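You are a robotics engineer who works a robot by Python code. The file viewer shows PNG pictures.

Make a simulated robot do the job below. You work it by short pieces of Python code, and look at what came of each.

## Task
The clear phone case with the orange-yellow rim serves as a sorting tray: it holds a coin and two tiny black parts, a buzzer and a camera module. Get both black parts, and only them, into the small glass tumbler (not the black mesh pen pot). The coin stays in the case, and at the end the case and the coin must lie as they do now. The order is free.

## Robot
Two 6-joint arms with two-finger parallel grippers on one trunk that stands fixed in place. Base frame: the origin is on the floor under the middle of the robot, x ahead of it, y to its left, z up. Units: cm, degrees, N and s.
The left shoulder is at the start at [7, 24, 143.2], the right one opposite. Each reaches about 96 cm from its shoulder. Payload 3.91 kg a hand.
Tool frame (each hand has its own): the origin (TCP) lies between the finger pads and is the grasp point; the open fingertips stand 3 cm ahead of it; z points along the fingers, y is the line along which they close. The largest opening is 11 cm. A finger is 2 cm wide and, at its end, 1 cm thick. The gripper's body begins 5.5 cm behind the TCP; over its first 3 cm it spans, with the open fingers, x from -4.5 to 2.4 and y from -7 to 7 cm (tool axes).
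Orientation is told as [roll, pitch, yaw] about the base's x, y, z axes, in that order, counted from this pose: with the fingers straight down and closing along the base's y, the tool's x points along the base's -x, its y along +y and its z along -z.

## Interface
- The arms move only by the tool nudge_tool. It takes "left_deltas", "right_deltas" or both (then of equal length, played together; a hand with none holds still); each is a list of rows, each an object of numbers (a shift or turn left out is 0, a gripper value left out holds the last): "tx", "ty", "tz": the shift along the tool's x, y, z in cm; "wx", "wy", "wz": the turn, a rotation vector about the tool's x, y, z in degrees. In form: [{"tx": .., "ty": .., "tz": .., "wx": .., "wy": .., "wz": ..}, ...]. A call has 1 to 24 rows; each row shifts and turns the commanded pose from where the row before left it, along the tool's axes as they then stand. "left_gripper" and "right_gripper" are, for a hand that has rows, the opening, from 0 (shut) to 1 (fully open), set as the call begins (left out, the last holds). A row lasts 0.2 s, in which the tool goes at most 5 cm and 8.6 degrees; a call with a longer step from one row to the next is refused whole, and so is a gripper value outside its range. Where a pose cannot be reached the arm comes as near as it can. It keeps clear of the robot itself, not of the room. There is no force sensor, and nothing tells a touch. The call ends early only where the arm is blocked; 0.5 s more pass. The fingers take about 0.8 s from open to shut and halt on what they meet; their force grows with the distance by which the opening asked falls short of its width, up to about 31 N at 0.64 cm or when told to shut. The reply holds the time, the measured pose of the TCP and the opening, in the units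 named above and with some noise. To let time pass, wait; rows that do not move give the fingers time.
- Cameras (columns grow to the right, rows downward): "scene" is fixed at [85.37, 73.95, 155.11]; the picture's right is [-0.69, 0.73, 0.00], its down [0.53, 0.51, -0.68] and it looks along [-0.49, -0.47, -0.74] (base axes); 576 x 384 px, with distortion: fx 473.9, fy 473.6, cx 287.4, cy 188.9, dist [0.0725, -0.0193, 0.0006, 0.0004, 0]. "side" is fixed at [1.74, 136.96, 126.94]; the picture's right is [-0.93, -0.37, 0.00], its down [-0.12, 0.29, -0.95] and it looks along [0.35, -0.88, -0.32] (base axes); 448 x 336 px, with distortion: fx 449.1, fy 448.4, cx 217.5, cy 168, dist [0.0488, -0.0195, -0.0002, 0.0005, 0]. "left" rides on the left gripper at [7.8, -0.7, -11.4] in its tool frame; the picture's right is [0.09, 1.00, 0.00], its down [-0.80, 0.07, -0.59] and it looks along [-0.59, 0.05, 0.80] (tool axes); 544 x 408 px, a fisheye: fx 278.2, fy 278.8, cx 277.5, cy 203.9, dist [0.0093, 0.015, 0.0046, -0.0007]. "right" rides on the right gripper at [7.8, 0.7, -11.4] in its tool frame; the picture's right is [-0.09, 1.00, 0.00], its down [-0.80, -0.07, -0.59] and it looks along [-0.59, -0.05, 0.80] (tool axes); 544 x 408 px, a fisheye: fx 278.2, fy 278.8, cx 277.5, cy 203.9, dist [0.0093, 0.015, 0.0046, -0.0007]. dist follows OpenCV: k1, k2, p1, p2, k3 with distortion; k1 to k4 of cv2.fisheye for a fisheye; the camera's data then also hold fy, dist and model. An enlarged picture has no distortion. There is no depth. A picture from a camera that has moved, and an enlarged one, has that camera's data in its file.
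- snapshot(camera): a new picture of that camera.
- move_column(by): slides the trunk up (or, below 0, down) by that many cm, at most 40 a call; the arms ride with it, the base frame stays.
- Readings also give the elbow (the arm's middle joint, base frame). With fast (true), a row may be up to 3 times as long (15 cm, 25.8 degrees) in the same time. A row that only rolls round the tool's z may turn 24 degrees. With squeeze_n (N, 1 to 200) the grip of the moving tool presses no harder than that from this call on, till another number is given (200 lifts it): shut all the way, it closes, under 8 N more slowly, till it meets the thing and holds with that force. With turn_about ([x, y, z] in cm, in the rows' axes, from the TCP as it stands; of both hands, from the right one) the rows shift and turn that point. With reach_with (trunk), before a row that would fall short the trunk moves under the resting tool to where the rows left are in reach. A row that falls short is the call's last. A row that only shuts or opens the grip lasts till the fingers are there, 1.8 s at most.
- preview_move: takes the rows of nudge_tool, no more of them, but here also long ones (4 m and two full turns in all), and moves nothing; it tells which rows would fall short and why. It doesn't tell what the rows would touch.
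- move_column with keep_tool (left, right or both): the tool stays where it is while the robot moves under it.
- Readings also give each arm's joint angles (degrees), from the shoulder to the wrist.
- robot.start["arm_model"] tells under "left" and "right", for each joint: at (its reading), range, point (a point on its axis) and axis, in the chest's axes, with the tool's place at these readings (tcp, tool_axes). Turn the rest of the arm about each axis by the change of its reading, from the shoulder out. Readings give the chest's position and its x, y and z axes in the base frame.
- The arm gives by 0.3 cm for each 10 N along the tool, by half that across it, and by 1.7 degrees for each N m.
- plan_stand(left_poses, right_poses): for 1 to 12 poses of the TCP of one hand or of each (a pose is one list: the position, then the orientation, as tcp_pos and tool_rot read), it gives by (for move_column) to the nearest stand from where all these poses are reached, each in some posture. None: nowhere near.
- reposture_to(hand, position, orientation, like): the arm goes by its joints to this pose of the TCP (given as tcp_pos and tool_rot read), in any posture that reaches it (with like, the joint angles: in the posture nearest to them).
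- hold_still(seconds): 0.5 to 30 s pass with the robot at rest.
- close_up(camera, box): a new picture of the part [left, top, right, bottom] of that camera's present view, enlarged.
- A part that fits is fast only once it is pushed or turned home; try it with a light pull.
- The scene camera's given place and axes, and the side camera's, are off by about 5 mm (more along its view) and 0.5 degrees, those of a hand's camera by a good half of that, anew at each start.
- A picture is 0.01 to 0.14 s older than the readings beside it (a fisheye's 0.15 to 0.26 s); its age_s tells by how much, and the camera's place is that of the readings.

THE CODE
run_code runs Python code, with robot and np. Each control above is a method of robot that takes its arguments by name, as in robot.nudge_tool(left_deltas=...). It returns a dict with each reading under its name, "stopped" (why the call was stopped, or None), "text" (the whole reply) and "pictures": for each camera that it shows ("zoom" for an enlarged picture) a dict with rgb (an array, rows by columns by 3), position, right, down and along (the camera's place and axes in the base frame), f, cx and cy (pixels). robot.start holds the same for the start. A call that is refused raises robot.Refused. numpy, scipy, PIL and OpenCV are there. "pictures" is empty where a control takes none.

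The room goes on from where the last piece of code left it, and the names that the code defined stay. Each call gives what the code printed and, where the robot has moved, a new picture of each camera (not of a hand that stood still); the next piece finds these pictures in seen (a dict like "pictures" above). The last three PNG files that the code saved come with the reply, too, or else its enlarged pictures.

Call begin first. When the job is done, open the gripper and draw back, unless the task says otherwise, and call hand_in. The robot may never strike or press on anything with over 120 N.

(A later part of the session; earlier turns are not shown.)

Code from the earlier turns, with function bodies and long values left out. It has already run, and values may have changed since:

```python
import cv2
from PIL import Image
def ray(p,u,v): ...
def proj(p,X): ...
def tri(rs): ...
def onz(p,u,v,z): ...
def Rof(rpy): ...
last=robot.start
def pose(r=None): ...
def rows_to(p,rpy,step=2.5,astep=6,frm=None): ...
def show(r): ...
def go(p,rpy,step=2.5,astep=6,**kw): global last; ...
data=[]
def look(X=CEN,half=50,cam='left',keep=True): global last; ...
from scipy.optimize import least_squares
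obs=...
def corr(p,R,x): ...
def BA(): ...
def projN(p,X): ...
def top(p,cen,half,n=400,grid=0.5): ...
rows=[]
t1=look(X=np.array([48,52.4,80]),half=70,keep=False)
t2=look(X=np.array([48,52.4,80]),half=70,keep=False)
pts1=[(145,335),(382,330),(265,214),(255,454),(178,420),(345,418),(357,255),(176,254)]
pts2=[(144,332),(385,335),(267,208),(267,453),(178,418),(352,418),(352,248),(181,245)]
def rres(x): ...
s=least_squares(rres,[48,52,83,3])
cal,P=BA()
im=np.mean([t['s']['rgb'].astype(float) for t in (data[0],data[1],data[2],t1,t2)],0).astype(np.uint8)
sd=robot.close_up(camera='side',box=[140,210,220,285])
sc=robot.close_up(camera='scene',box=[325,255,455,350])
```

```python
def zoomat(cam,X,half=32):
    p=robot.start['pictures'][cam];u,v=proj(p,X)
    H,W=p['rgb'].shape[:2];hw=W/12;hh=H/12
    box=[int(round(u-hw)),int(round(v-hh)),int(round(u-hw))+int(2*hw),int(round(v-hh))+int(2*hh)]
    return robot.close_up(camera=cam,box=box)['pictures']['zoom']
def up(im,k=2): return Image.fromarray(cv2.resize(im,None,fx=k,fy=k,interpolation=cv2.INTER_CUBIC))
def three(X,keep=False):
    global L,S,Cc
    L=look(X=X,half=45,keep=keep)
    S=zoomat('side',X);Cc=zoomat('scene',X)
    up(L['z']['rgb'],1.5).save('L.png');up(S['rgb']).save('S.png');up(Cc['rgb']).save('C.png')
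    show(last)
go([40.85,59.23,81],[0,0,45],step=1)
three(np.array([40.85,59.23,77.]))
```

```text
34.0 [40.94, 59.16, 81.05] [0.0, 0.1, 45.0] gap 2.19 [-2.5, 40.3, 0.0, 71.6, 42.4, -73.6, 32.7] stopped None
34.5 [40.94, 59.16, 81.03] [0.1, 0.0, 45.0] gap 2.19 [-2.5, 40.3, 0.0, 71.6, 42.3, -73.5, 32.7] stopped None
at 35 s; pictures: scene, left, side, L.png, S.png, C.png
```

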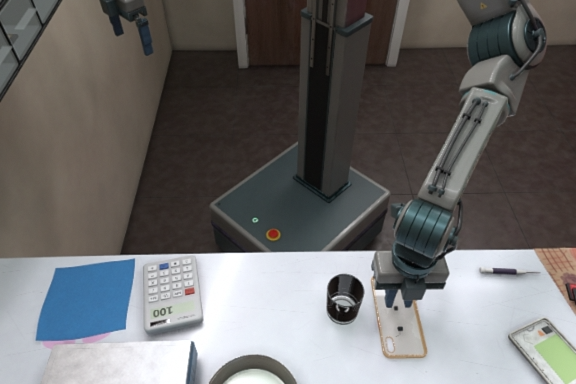

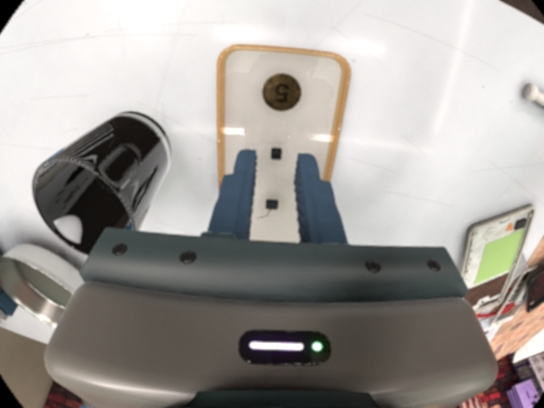

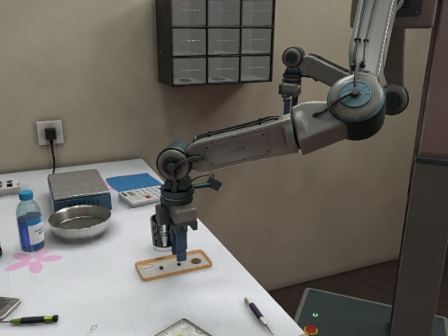

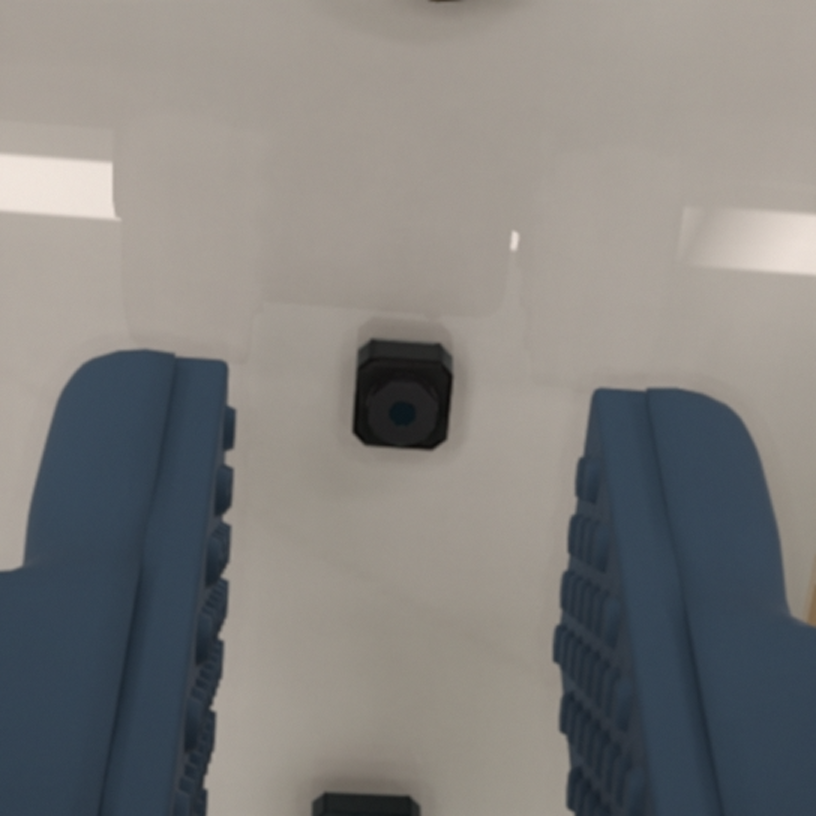

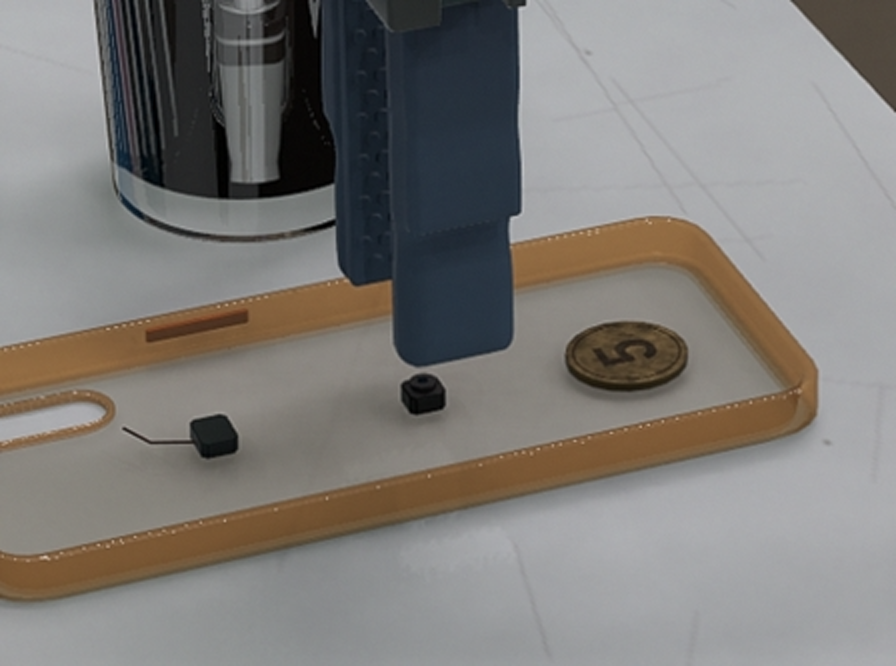

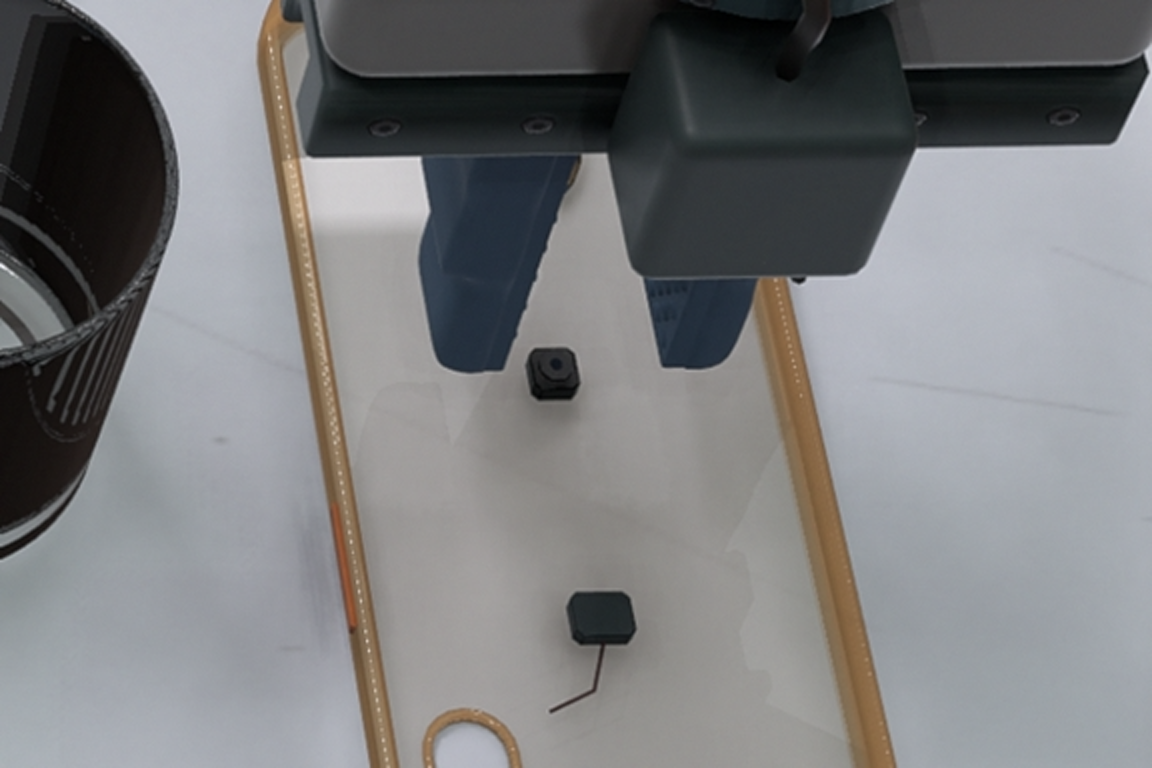

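```python
def px(uv,k): return ((uv[0]+.5)/k-.5,(uv[1]+.5)/k-.5)
def shifted(cam,pairs):
    # shift the camera so that known points match
    q=dict(cam);sh=[]
    for X,uv in pairs:
        o,d=ray(cam,*uv);v=X-o;sh.append(v-d*(v@d))
    q['position']=cam['position']+np.mean(sh,0);print('shift',np.array(sh));return q
p,R=L['p'],L['R'];h=2.19/2+0.08
T=lambda v:p+R@np.array(v)
Lc=shifted(corr(L['z'],R,cal),[(T([1,-h,3]),px((227,361),1.5)),(T([1,h,3]),px((594,390),1.5))])
Cs=shifted(Cc,[(T([-1,-h,3]),px((503,371),2)),(T([-1,h,3]),px((662,366),2))])
Ss=shifted(S,[(T([-1,-h,3]),px((354,286),2))])
rl=ray(Lc,*px((402,413),1.5));rc=ray(Cs,*px((556,364),2));rs=ray(Ss,*px((424,380),2))
for rr in ([rl,rc],[rl,rs],[rc,rs],[rl,rc,rs]):
    X,e=tri(rr);print('lens',X,R.T@(X-p),e)
for nm,c_,s_ in [('buz',(601,611),(213,426)),('kink',(594,690),(151,442)),('tip',(550,712),(123,428))]:
    X,e=tri([ray(Cs,*px(c_,2)),ray(Ss,*px(s_,2))]);print(nm,X,e)
print('px/cm in side, vertical',2*(proj(S,[41,59,76.5])-proj(S,[41,59,77.5])))
# fingertip depth from the gap change
q=corr(data[0]['s'],data[0]['R'],cal)
for sg,uv in((-1,(160+20.8-.5,135+12.2-.5)),(1,(355+15.8-.5,145+15.3-.5))):
    o,d=ray(q,*uv);o=data[0]['R'].T@(o-data[0]['p']);d=data[0]['R'].T@d
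    print(o+d*(3-o[2])/d[2])
```

```text
shift [[ 0.032 -0.238 -0.06 ]
 [ 0.076 -0.265 -0.093]]
shift [[ 0.297  0.445 -0.256]
 [ 0.319  0.437 -0.264]]
shift [[-0.344 -0.375  0.304]]
lens [40.959 59.226 76.45 ] [-0.061  0.025  4.58 ] [0.013 0.013]
lens [40.983 59.214 76.476] [-0.068  0.     4.554] [0.025 0.025]
lens [40.986 59.25  76.507] [-0.097  0.023  4.523] [0.003 0.003]
lens [40.976 59.228 76.481] [-0.073  0.014  4.549] [0.028 0.017 0.026]
buz [43.849 62.032 76.467] [0.003 0.003]
kink [44.818 62.618 76.242] [0.012 0.012]
tip [45.538 62.348 76.225] [0.006 0.006]
px/cm in side, vertical [ 1.383 48.2  ]
[ 0.642 -5.734  3.   ]
[0.721 5.681 3.   ]
at 35 s; pictures: none, as the robot has not moved
```

```python
def nud(dx=0,dy=0,dz=0,n=2,**kw):
    global last
    last=robot.nudge_tool(left_deltas=[dict(tx=dx/n,ty=dy/n,tz=dz/n)]*n,**kw);show(last);return last
nud(dz=1.4,n=4,left_gripper=0.16)
three(np.array([40.85,59.23,77.]))
```

```text
35.8 [40.87, 59.3, 79.55] [0.0, 0.3, 45.1] gap 1.8 [-1.5, 39.0, 0.0, 68.9, 41.4, -72.2, 31.2] stopped None
36.3 [40.87, 59.3, 79.54] [0.0, 0.2, 45.1] gap 1.8 [-1.5, 39.0, 0.0, 68.9, 41.4, -72.2, 31.2] stopped None
at 36 s; pictures: scene, left, side, L.png, S.png, C.png
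```

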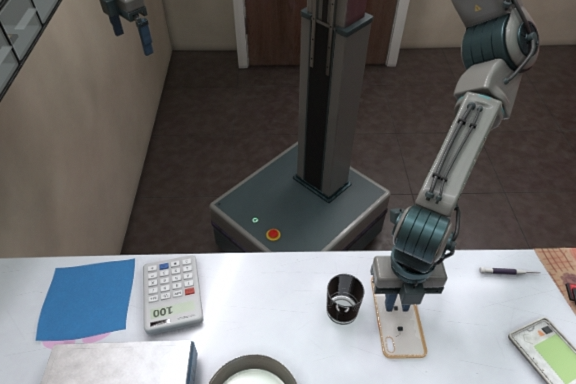

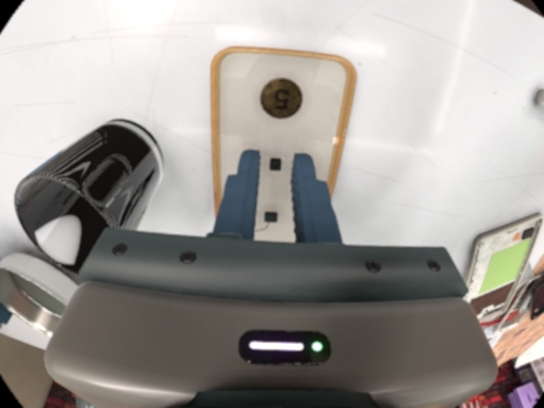

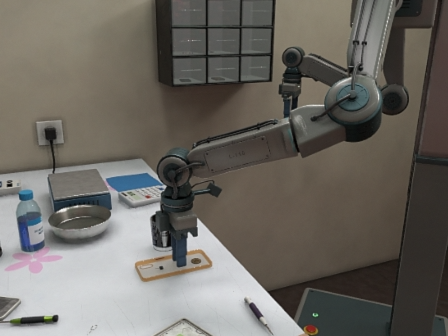

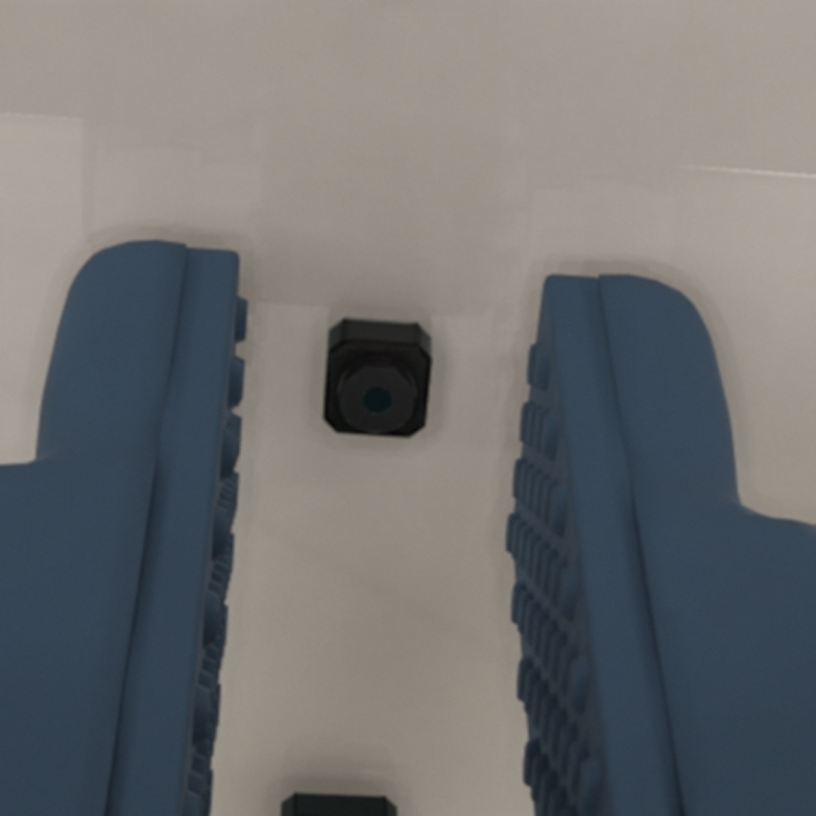

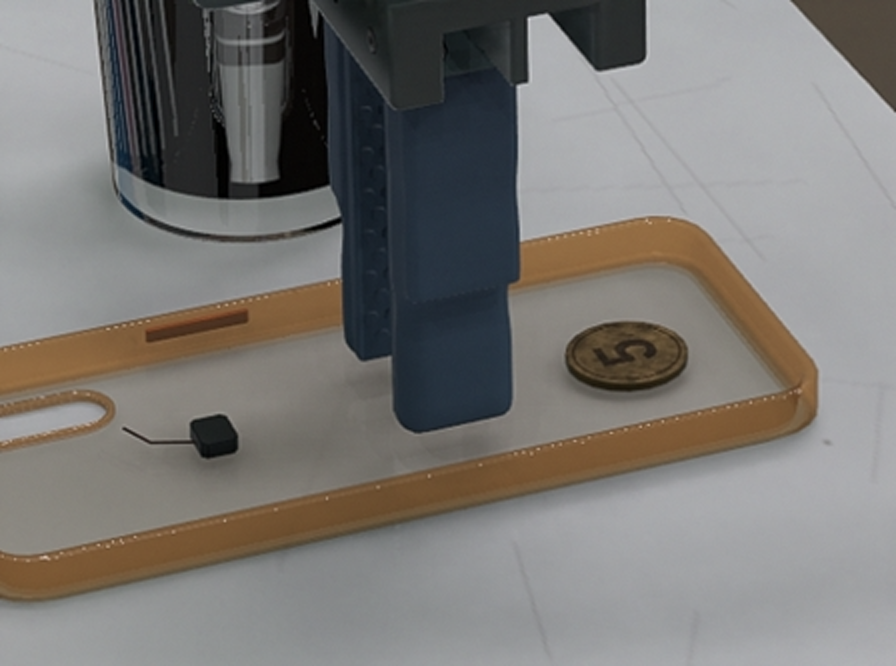

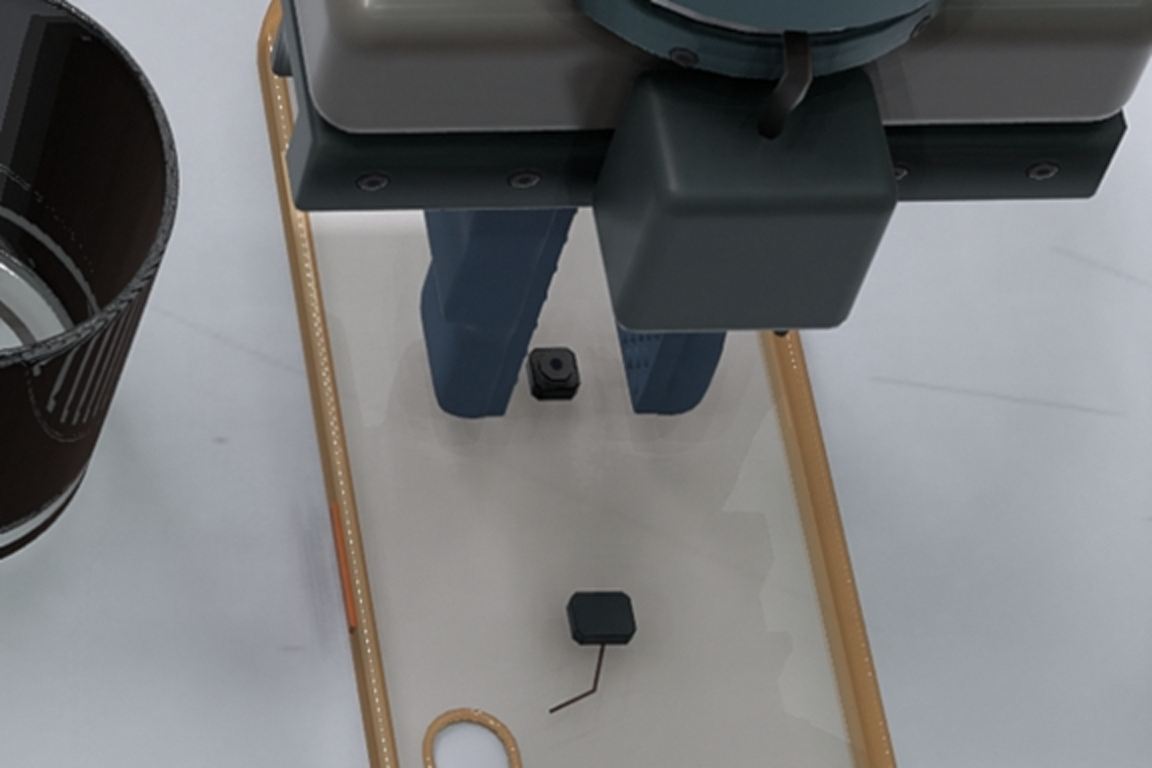

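```python
nud(dy=-0.04,dz=0.43,n=3)
three(np.array([40.85,59.23,77.]))
```

```text
37.2 [40.86, 59.26, 79.29] [-0.1, 0.2, 45.1] gap 1.8 [-1.3, 38.7, 0.0, 68.2, 41.2, -71.9, 30.8] stopped None
37.7 [40.86, 59.26, 79.28] [0.0, 0.2, 45.1] gap 1.8 [-1.3, 38.7, 0.0, 68.1, 41.2, -71.9, 30.8] stopped None
at 38 s; pictures: scene, left, side, L.png, S.png, C.png
```

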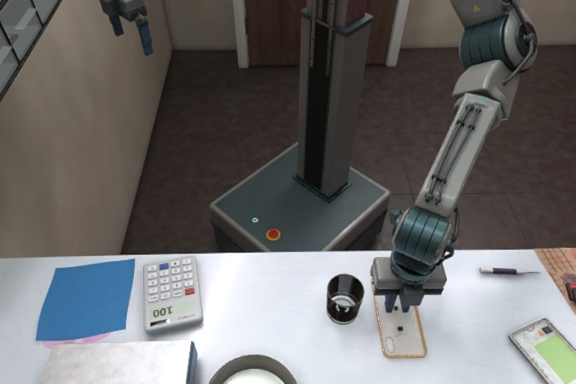

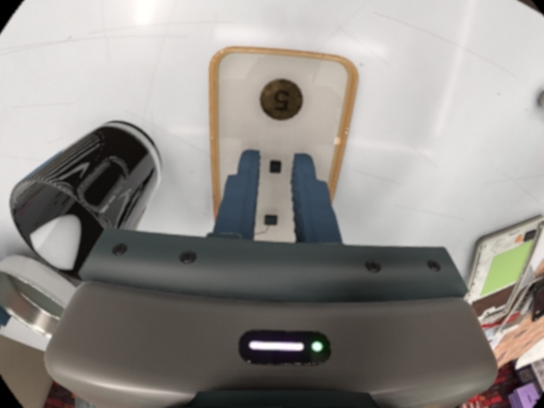

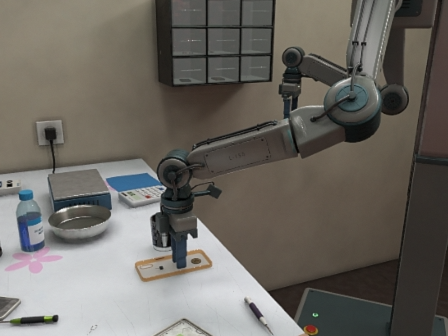

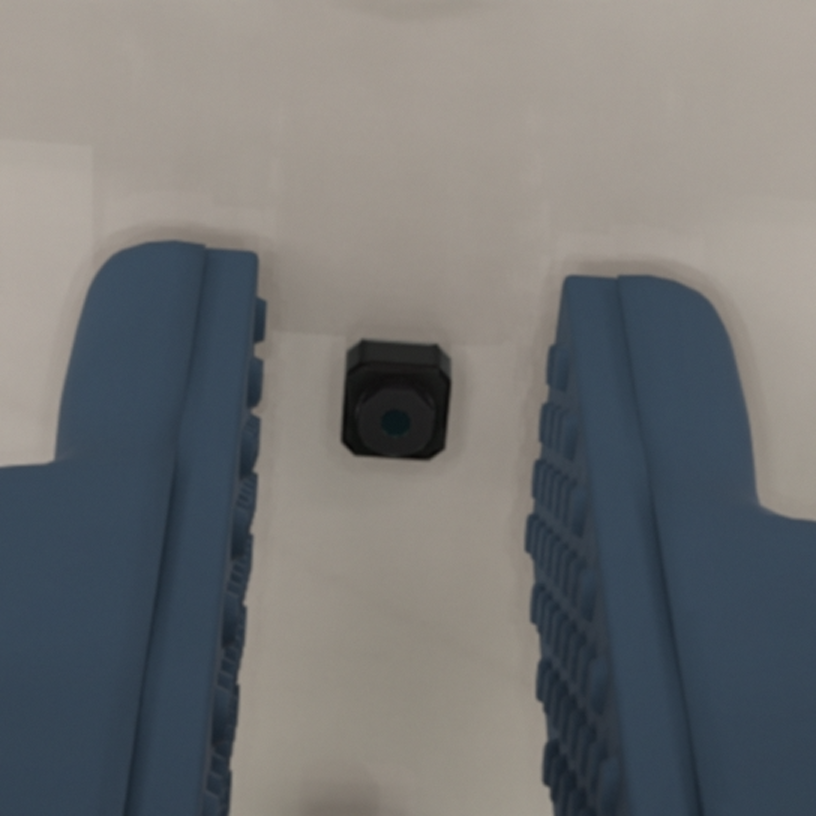

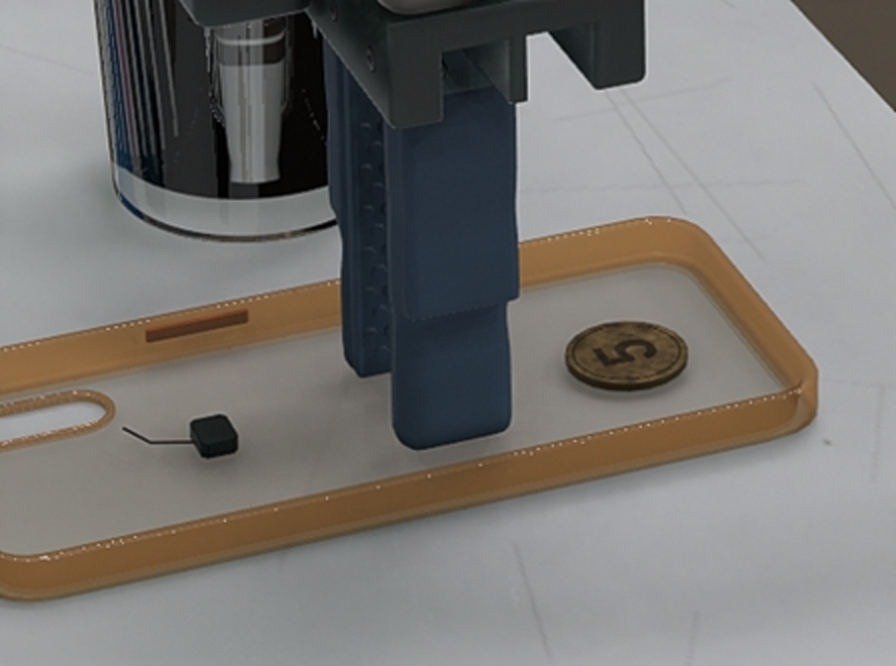

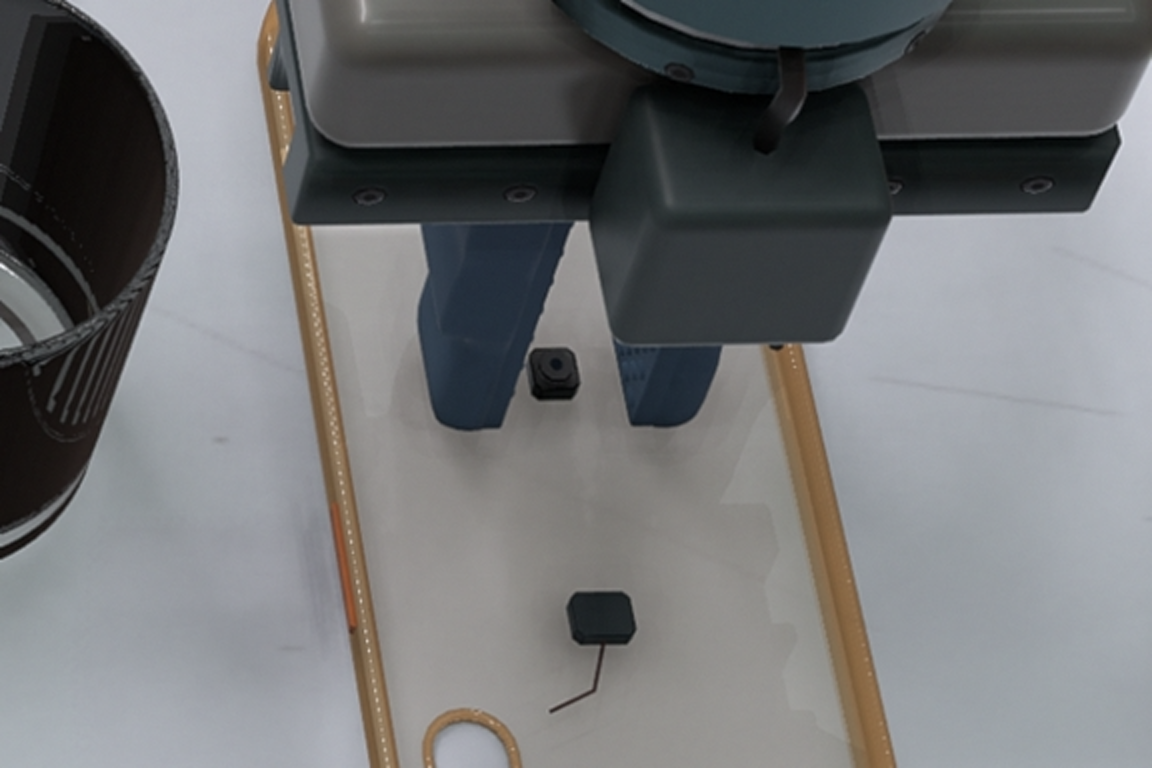

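```python
nud(dz=0.14,n=2)
S0=zoomat('side',np.array([40.85,59.23,77.]))
nud(n=1,left_gripper=0.0,squeeze_n=6)
nud(n=4)
three(np.array([40.85,59.23,77.]))
up(np.hstack([S0['rgb'][130:260,150:290],S['rgb'][130:260,150:290]]),4).save('S.png')
```

```text
38.2 [40.7, 59.2, 79.05] [-0.1, 0.2, 45.1] gap 1.8 [-1.3, 38.5, 0.0, 68.0, 41.1, -71.7, 30.7] stopped None
40.2 [40.71, 59.18, 79.01] [0.1, 0.4, 45.1] gap 0.61 [-1.0, 38.4, 0.0, 67.7, 40.9, -72.0, 30.6] stopped None
41.1 [40.71, 59.18, 79.01] [0.1, 0.4, 45.1] gap 0.62 [-1.0, 38.4, 0.0, 67.7, 40.9, -72.0, 30.6] stopped None
41.6 [40.71, 59.18, 79.01] [0.1, 0.4, 45.1] gap 0.62 [-1.0, 38.4, 0.0, 67.7, 40.9, -72.0, 30.6] stopped None
at 42 s; pictures: scene, left, side, L.png, C.png, S.png
```

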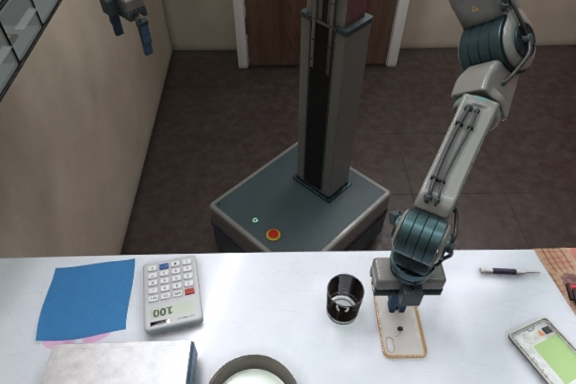

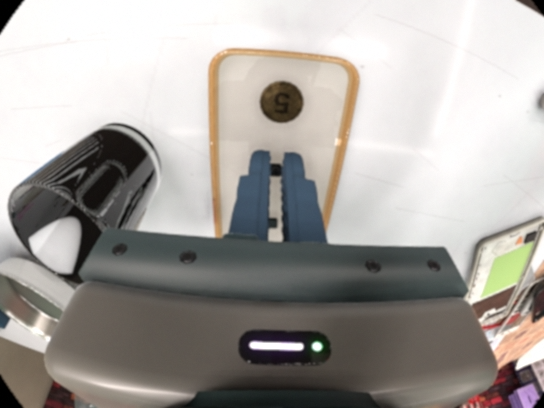

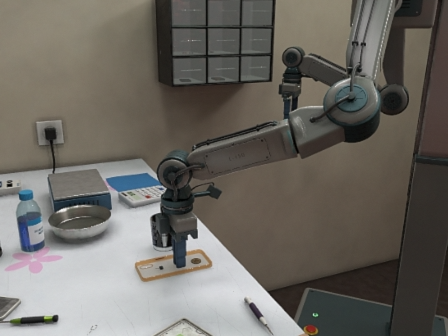

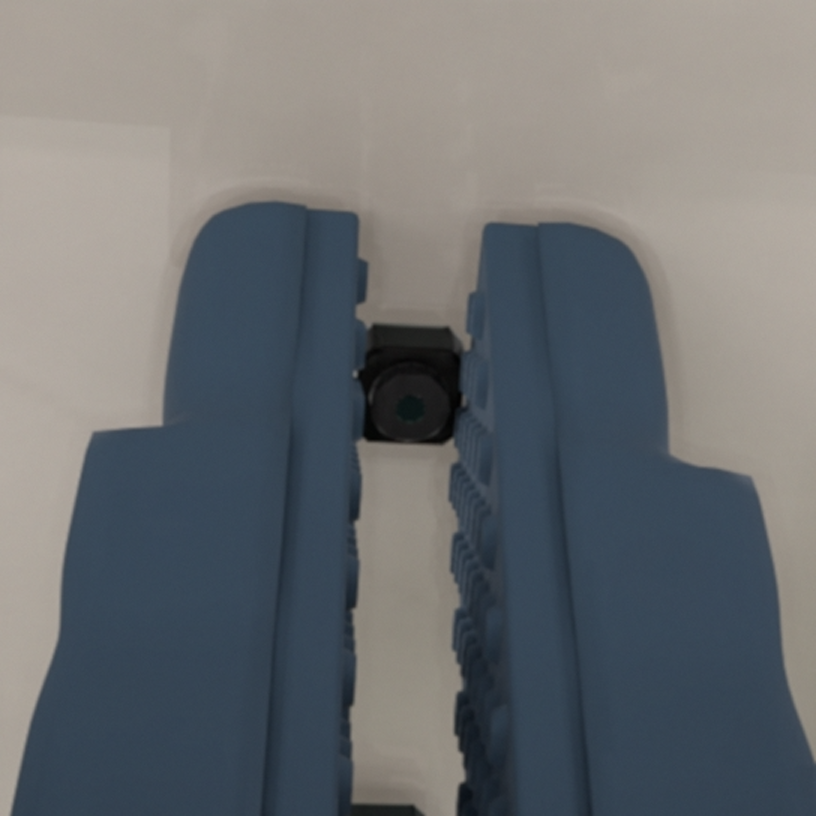

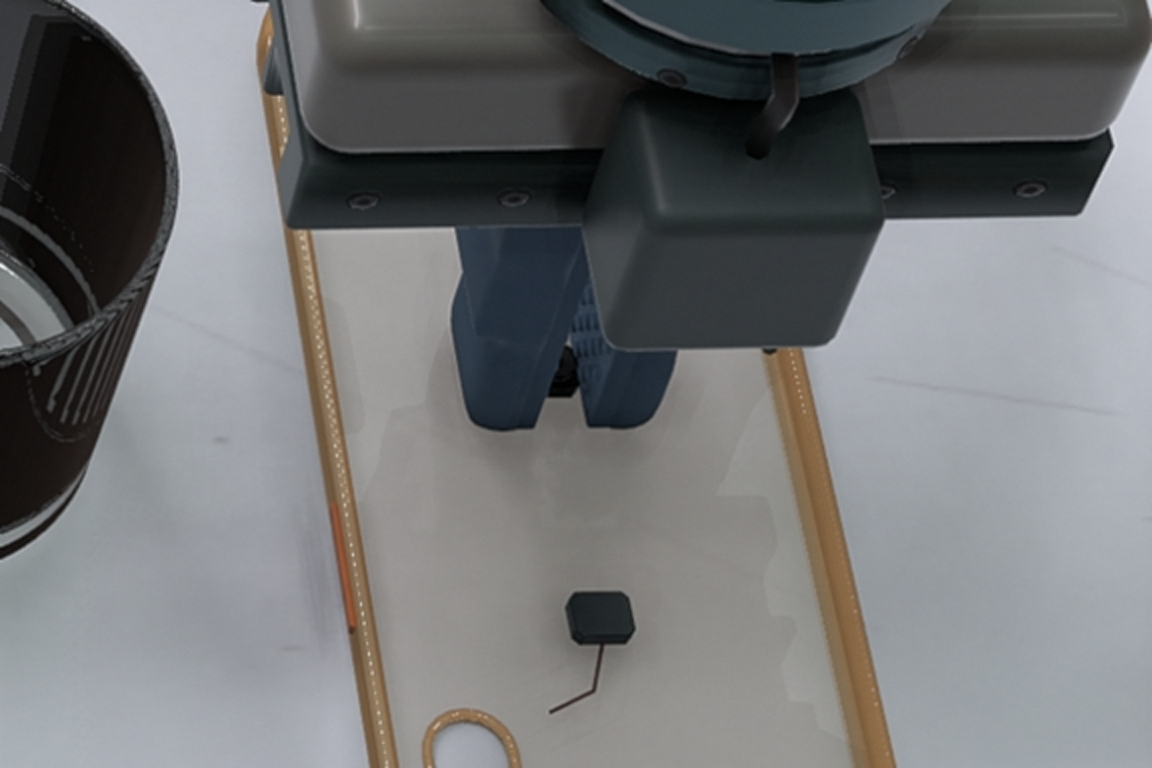

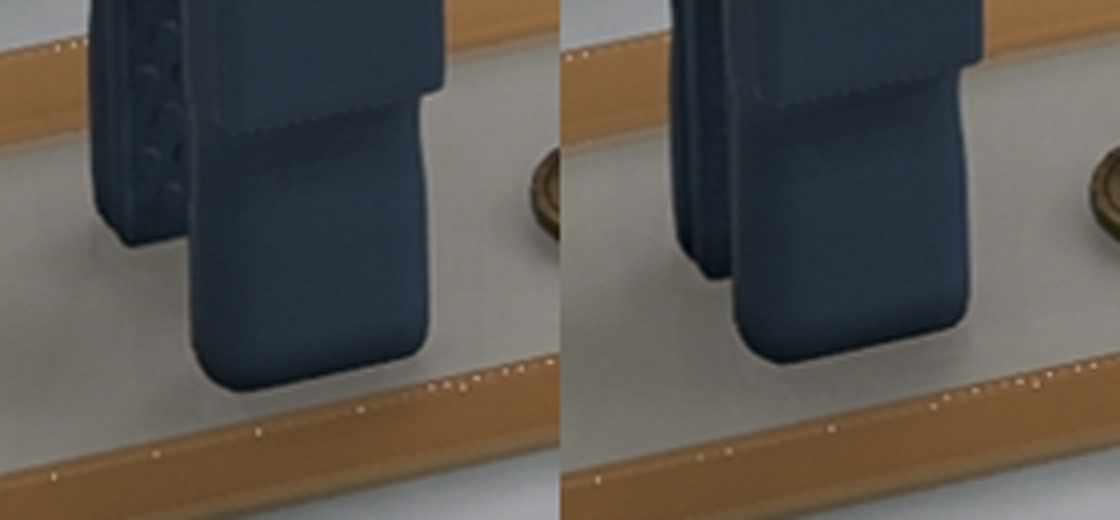

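```python
nud(dz=-0.6,n=3)
nud(dz=-2.4,n=4)
p,R=pose()
three(p+[0,0,-3])
```

```text
42.6 [40.71, 59.05, 79.64] [0.1, 0.4, 45.1] gap 0.62 [-1.4, 38.9, 0.0, 68.7, 41.3, -72.5, 31.2] stopped None
43.8 [40.69, 59.24, 82.06] [0.1, 0.4, 45.1] gap 0.62 [-3.0, 41.2, 0.0, 73.3, 43.1, -74.8, 33.6] stopped None
44.3 [40.7, 59.26, 82.1] [0.1, 0.3, 44.9] gap 0.62 [-3.0, 41.2, 0.0, 73.3, 43.1, -74.8, 33.7] stopped None
at 44 s; pictures: scene, left, side, L.png, S.png, C.png
```

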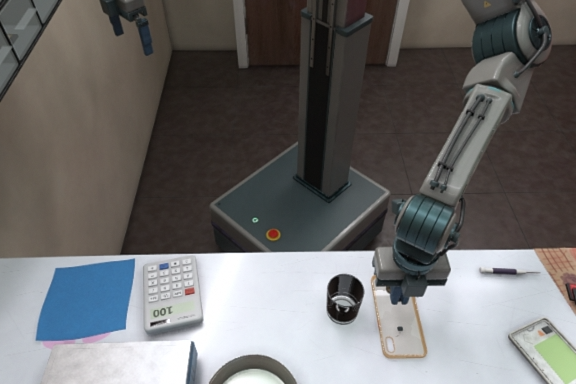

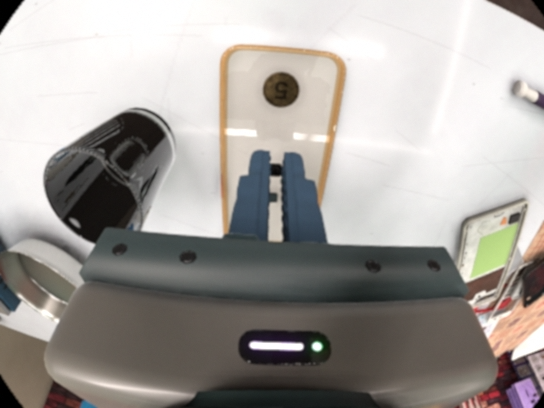

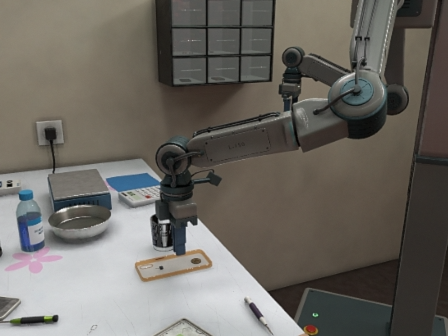

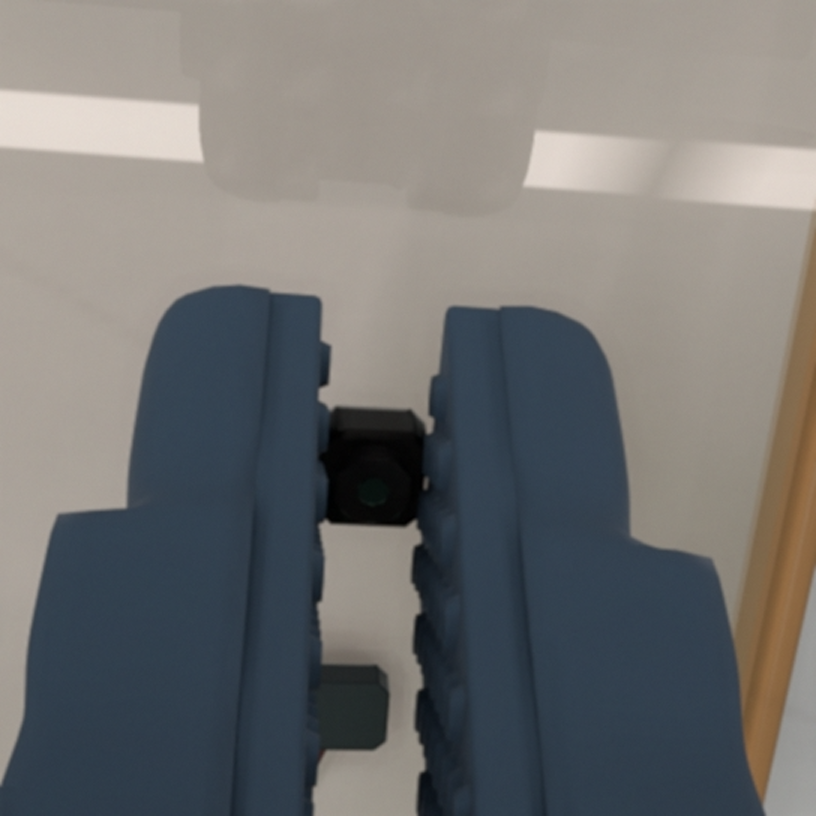

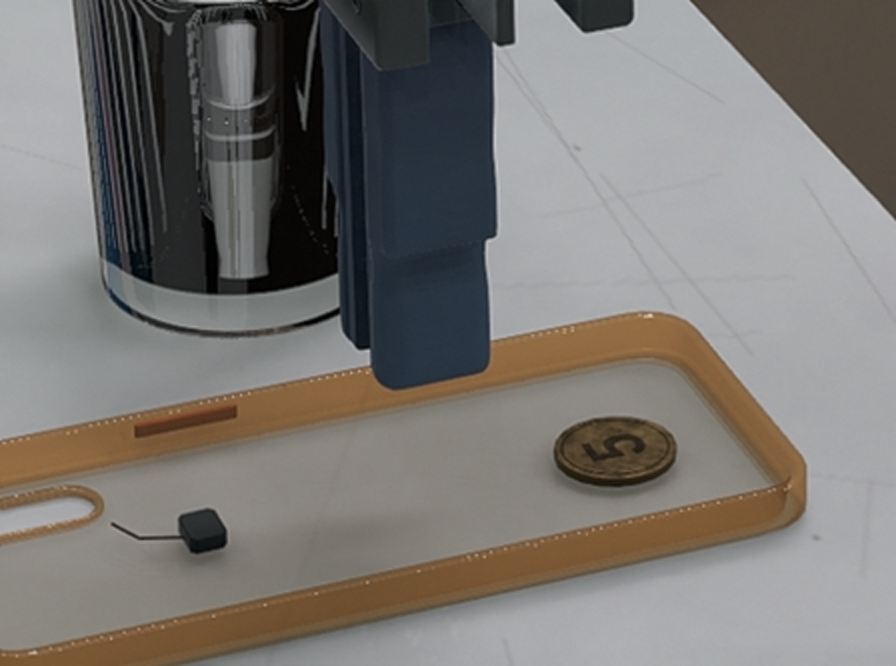

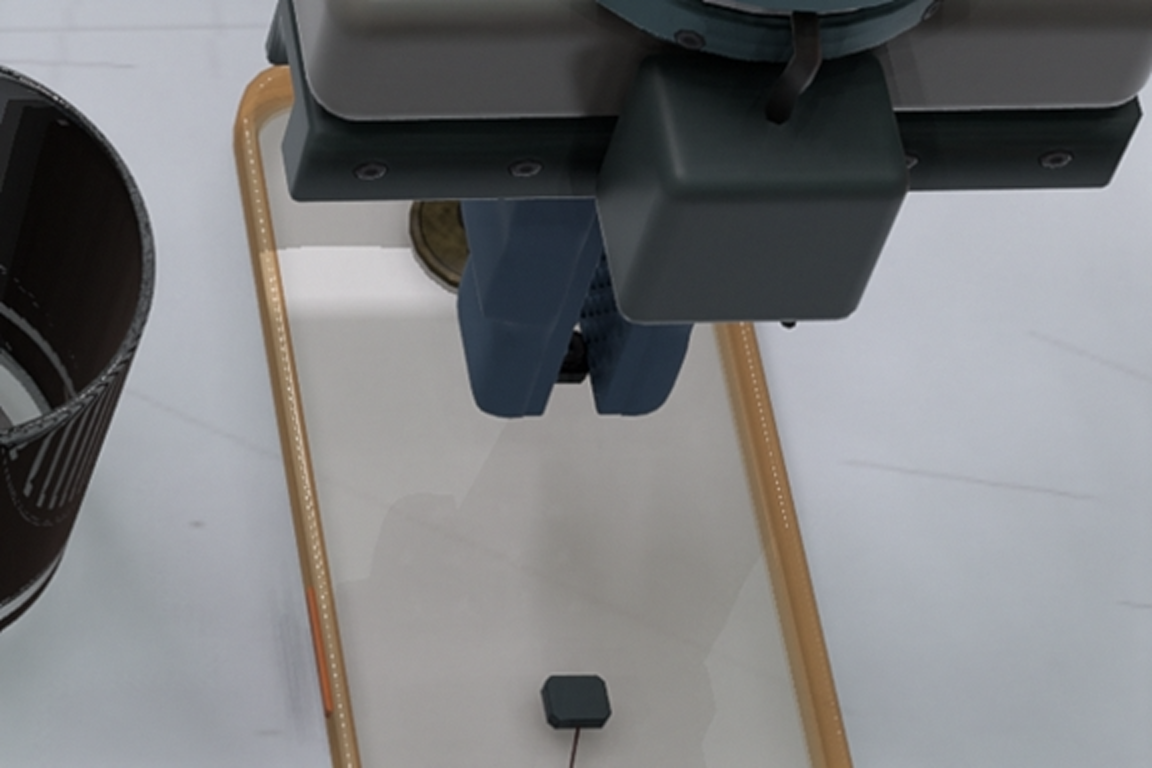

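```python
go([40.7,59.25,88.5],[0,0,45],step=1.2)
go([47.97,52.35,88.5],[0,0,45],step=1.2)
go([47.97,52.35,87.2],[0,0,45],step=0.7)
def glass():
    global L,S,Cc
    X=np.array([47.97,52.35,81.])
    L=look(X=X,half=85,keep=False)
    S=zoomat('side',X);Cc=zoomat('scene',X)
    up(L['z']['rgb'],1.5).save('L.png');up(S['rgb']).save('S.png');up(Cc['rgb']).save('C.png');show(last)
glass()
```

```text
45.9 [40.65, 59.11, 88.6] [-0.4, -0.1, 44.9] gap 0.62 [-7.2, 48.6, 0.0, 84.0, 49.5, -78.4, 40.4] stopped None
48.2 [48.18, 52.28, 88.23] [0.2, 0.1, 45.0] gap 0.62 [5.7, 35.5, 0.0, 81.2, 35.2, -88.5, 39.9] stopped None
49.0 [47.96, 52.47, 87.33] [0.2, 0.1, 45.0] gap 0.62 [5.6, 35.0, 0.0, 79.8, 34.7, -87.2, 39.2] stopped None
49.5 [47.95, 52.46, 87.31] [0.2, 0.1, 45.0] gap 0.62 [5.6, 35.0, 0.0, 79.8, 34.7, -87.2, 39.2] stopped None
at 50 s; pictures: scene, left, side, L.png, S.png, C.png
```

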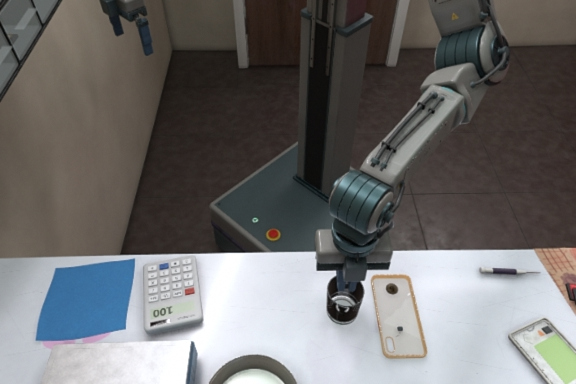

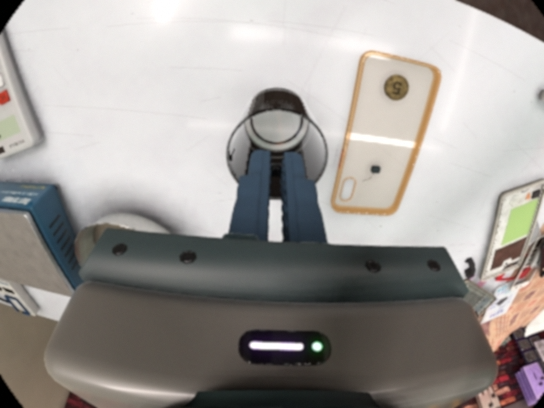

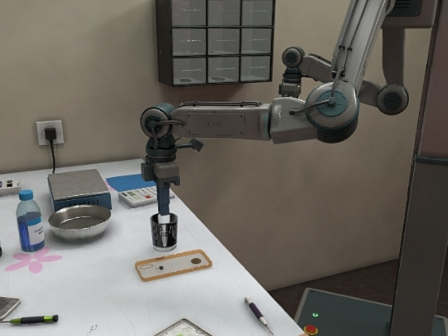

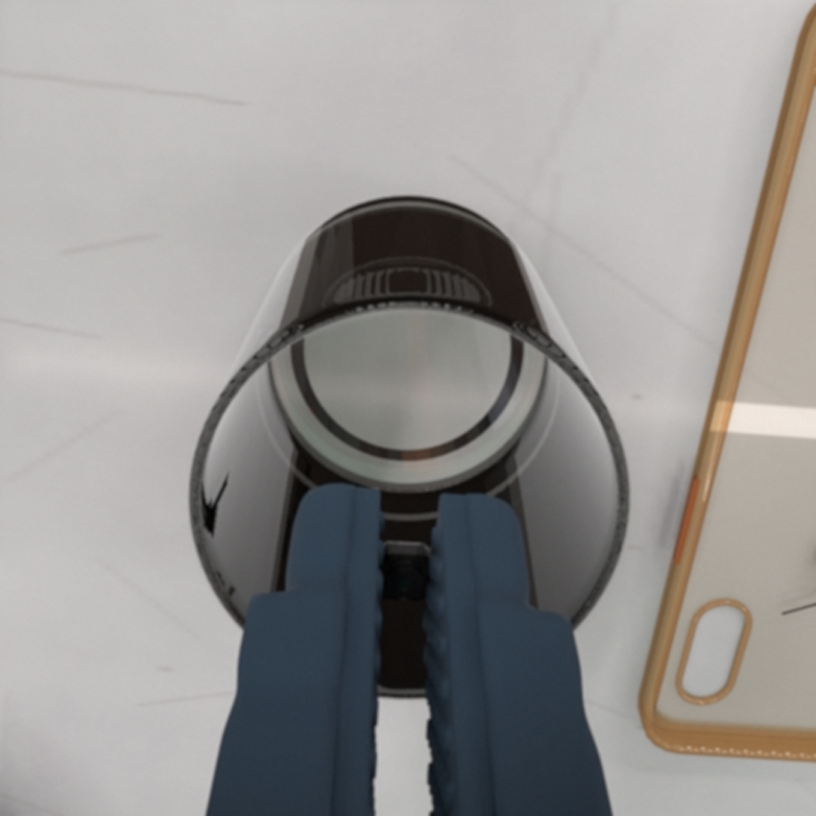

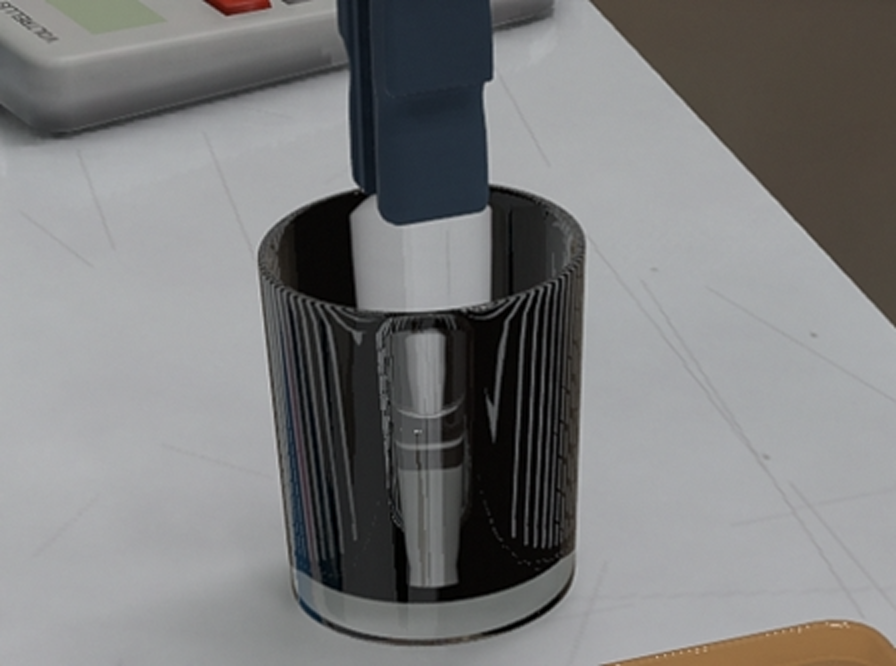

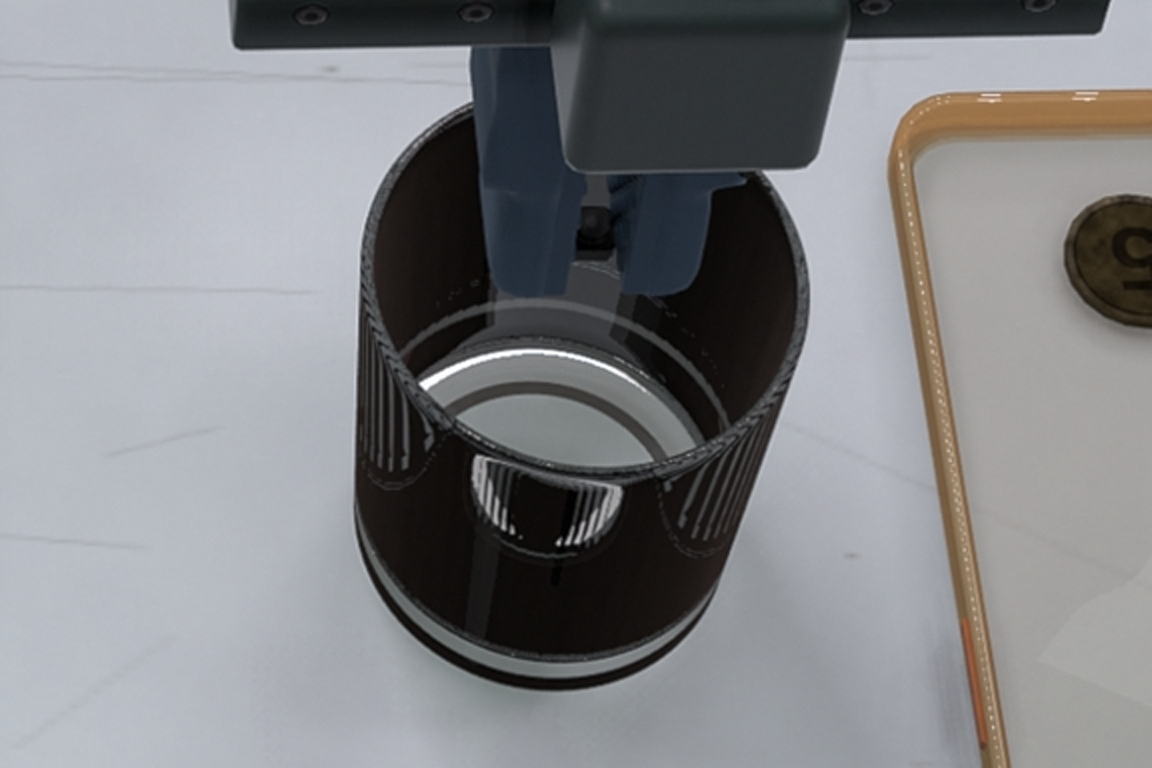

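```python
go([47.97,52.36,82.3],[0,0,45],step=0.6)
glass()
```

```text
51.8 [48.04, 52.26, 82.26] [0.1, -0.3, 45.1] gap 0.62 [6.7, 31.4, 0.0, 72.0, 31.2, -81.0, 35.8] stopped None
52.3 [48.04, 52.26, 82.25] [0.1, -0.3, 45.1] gap 0.62 [6.7, 31.3, 0.0, 72.0, 31.2, -80.9, 35.8] stopped None
at 52 s; pictures: scene, left, side, L.png, S.png, C.png
```

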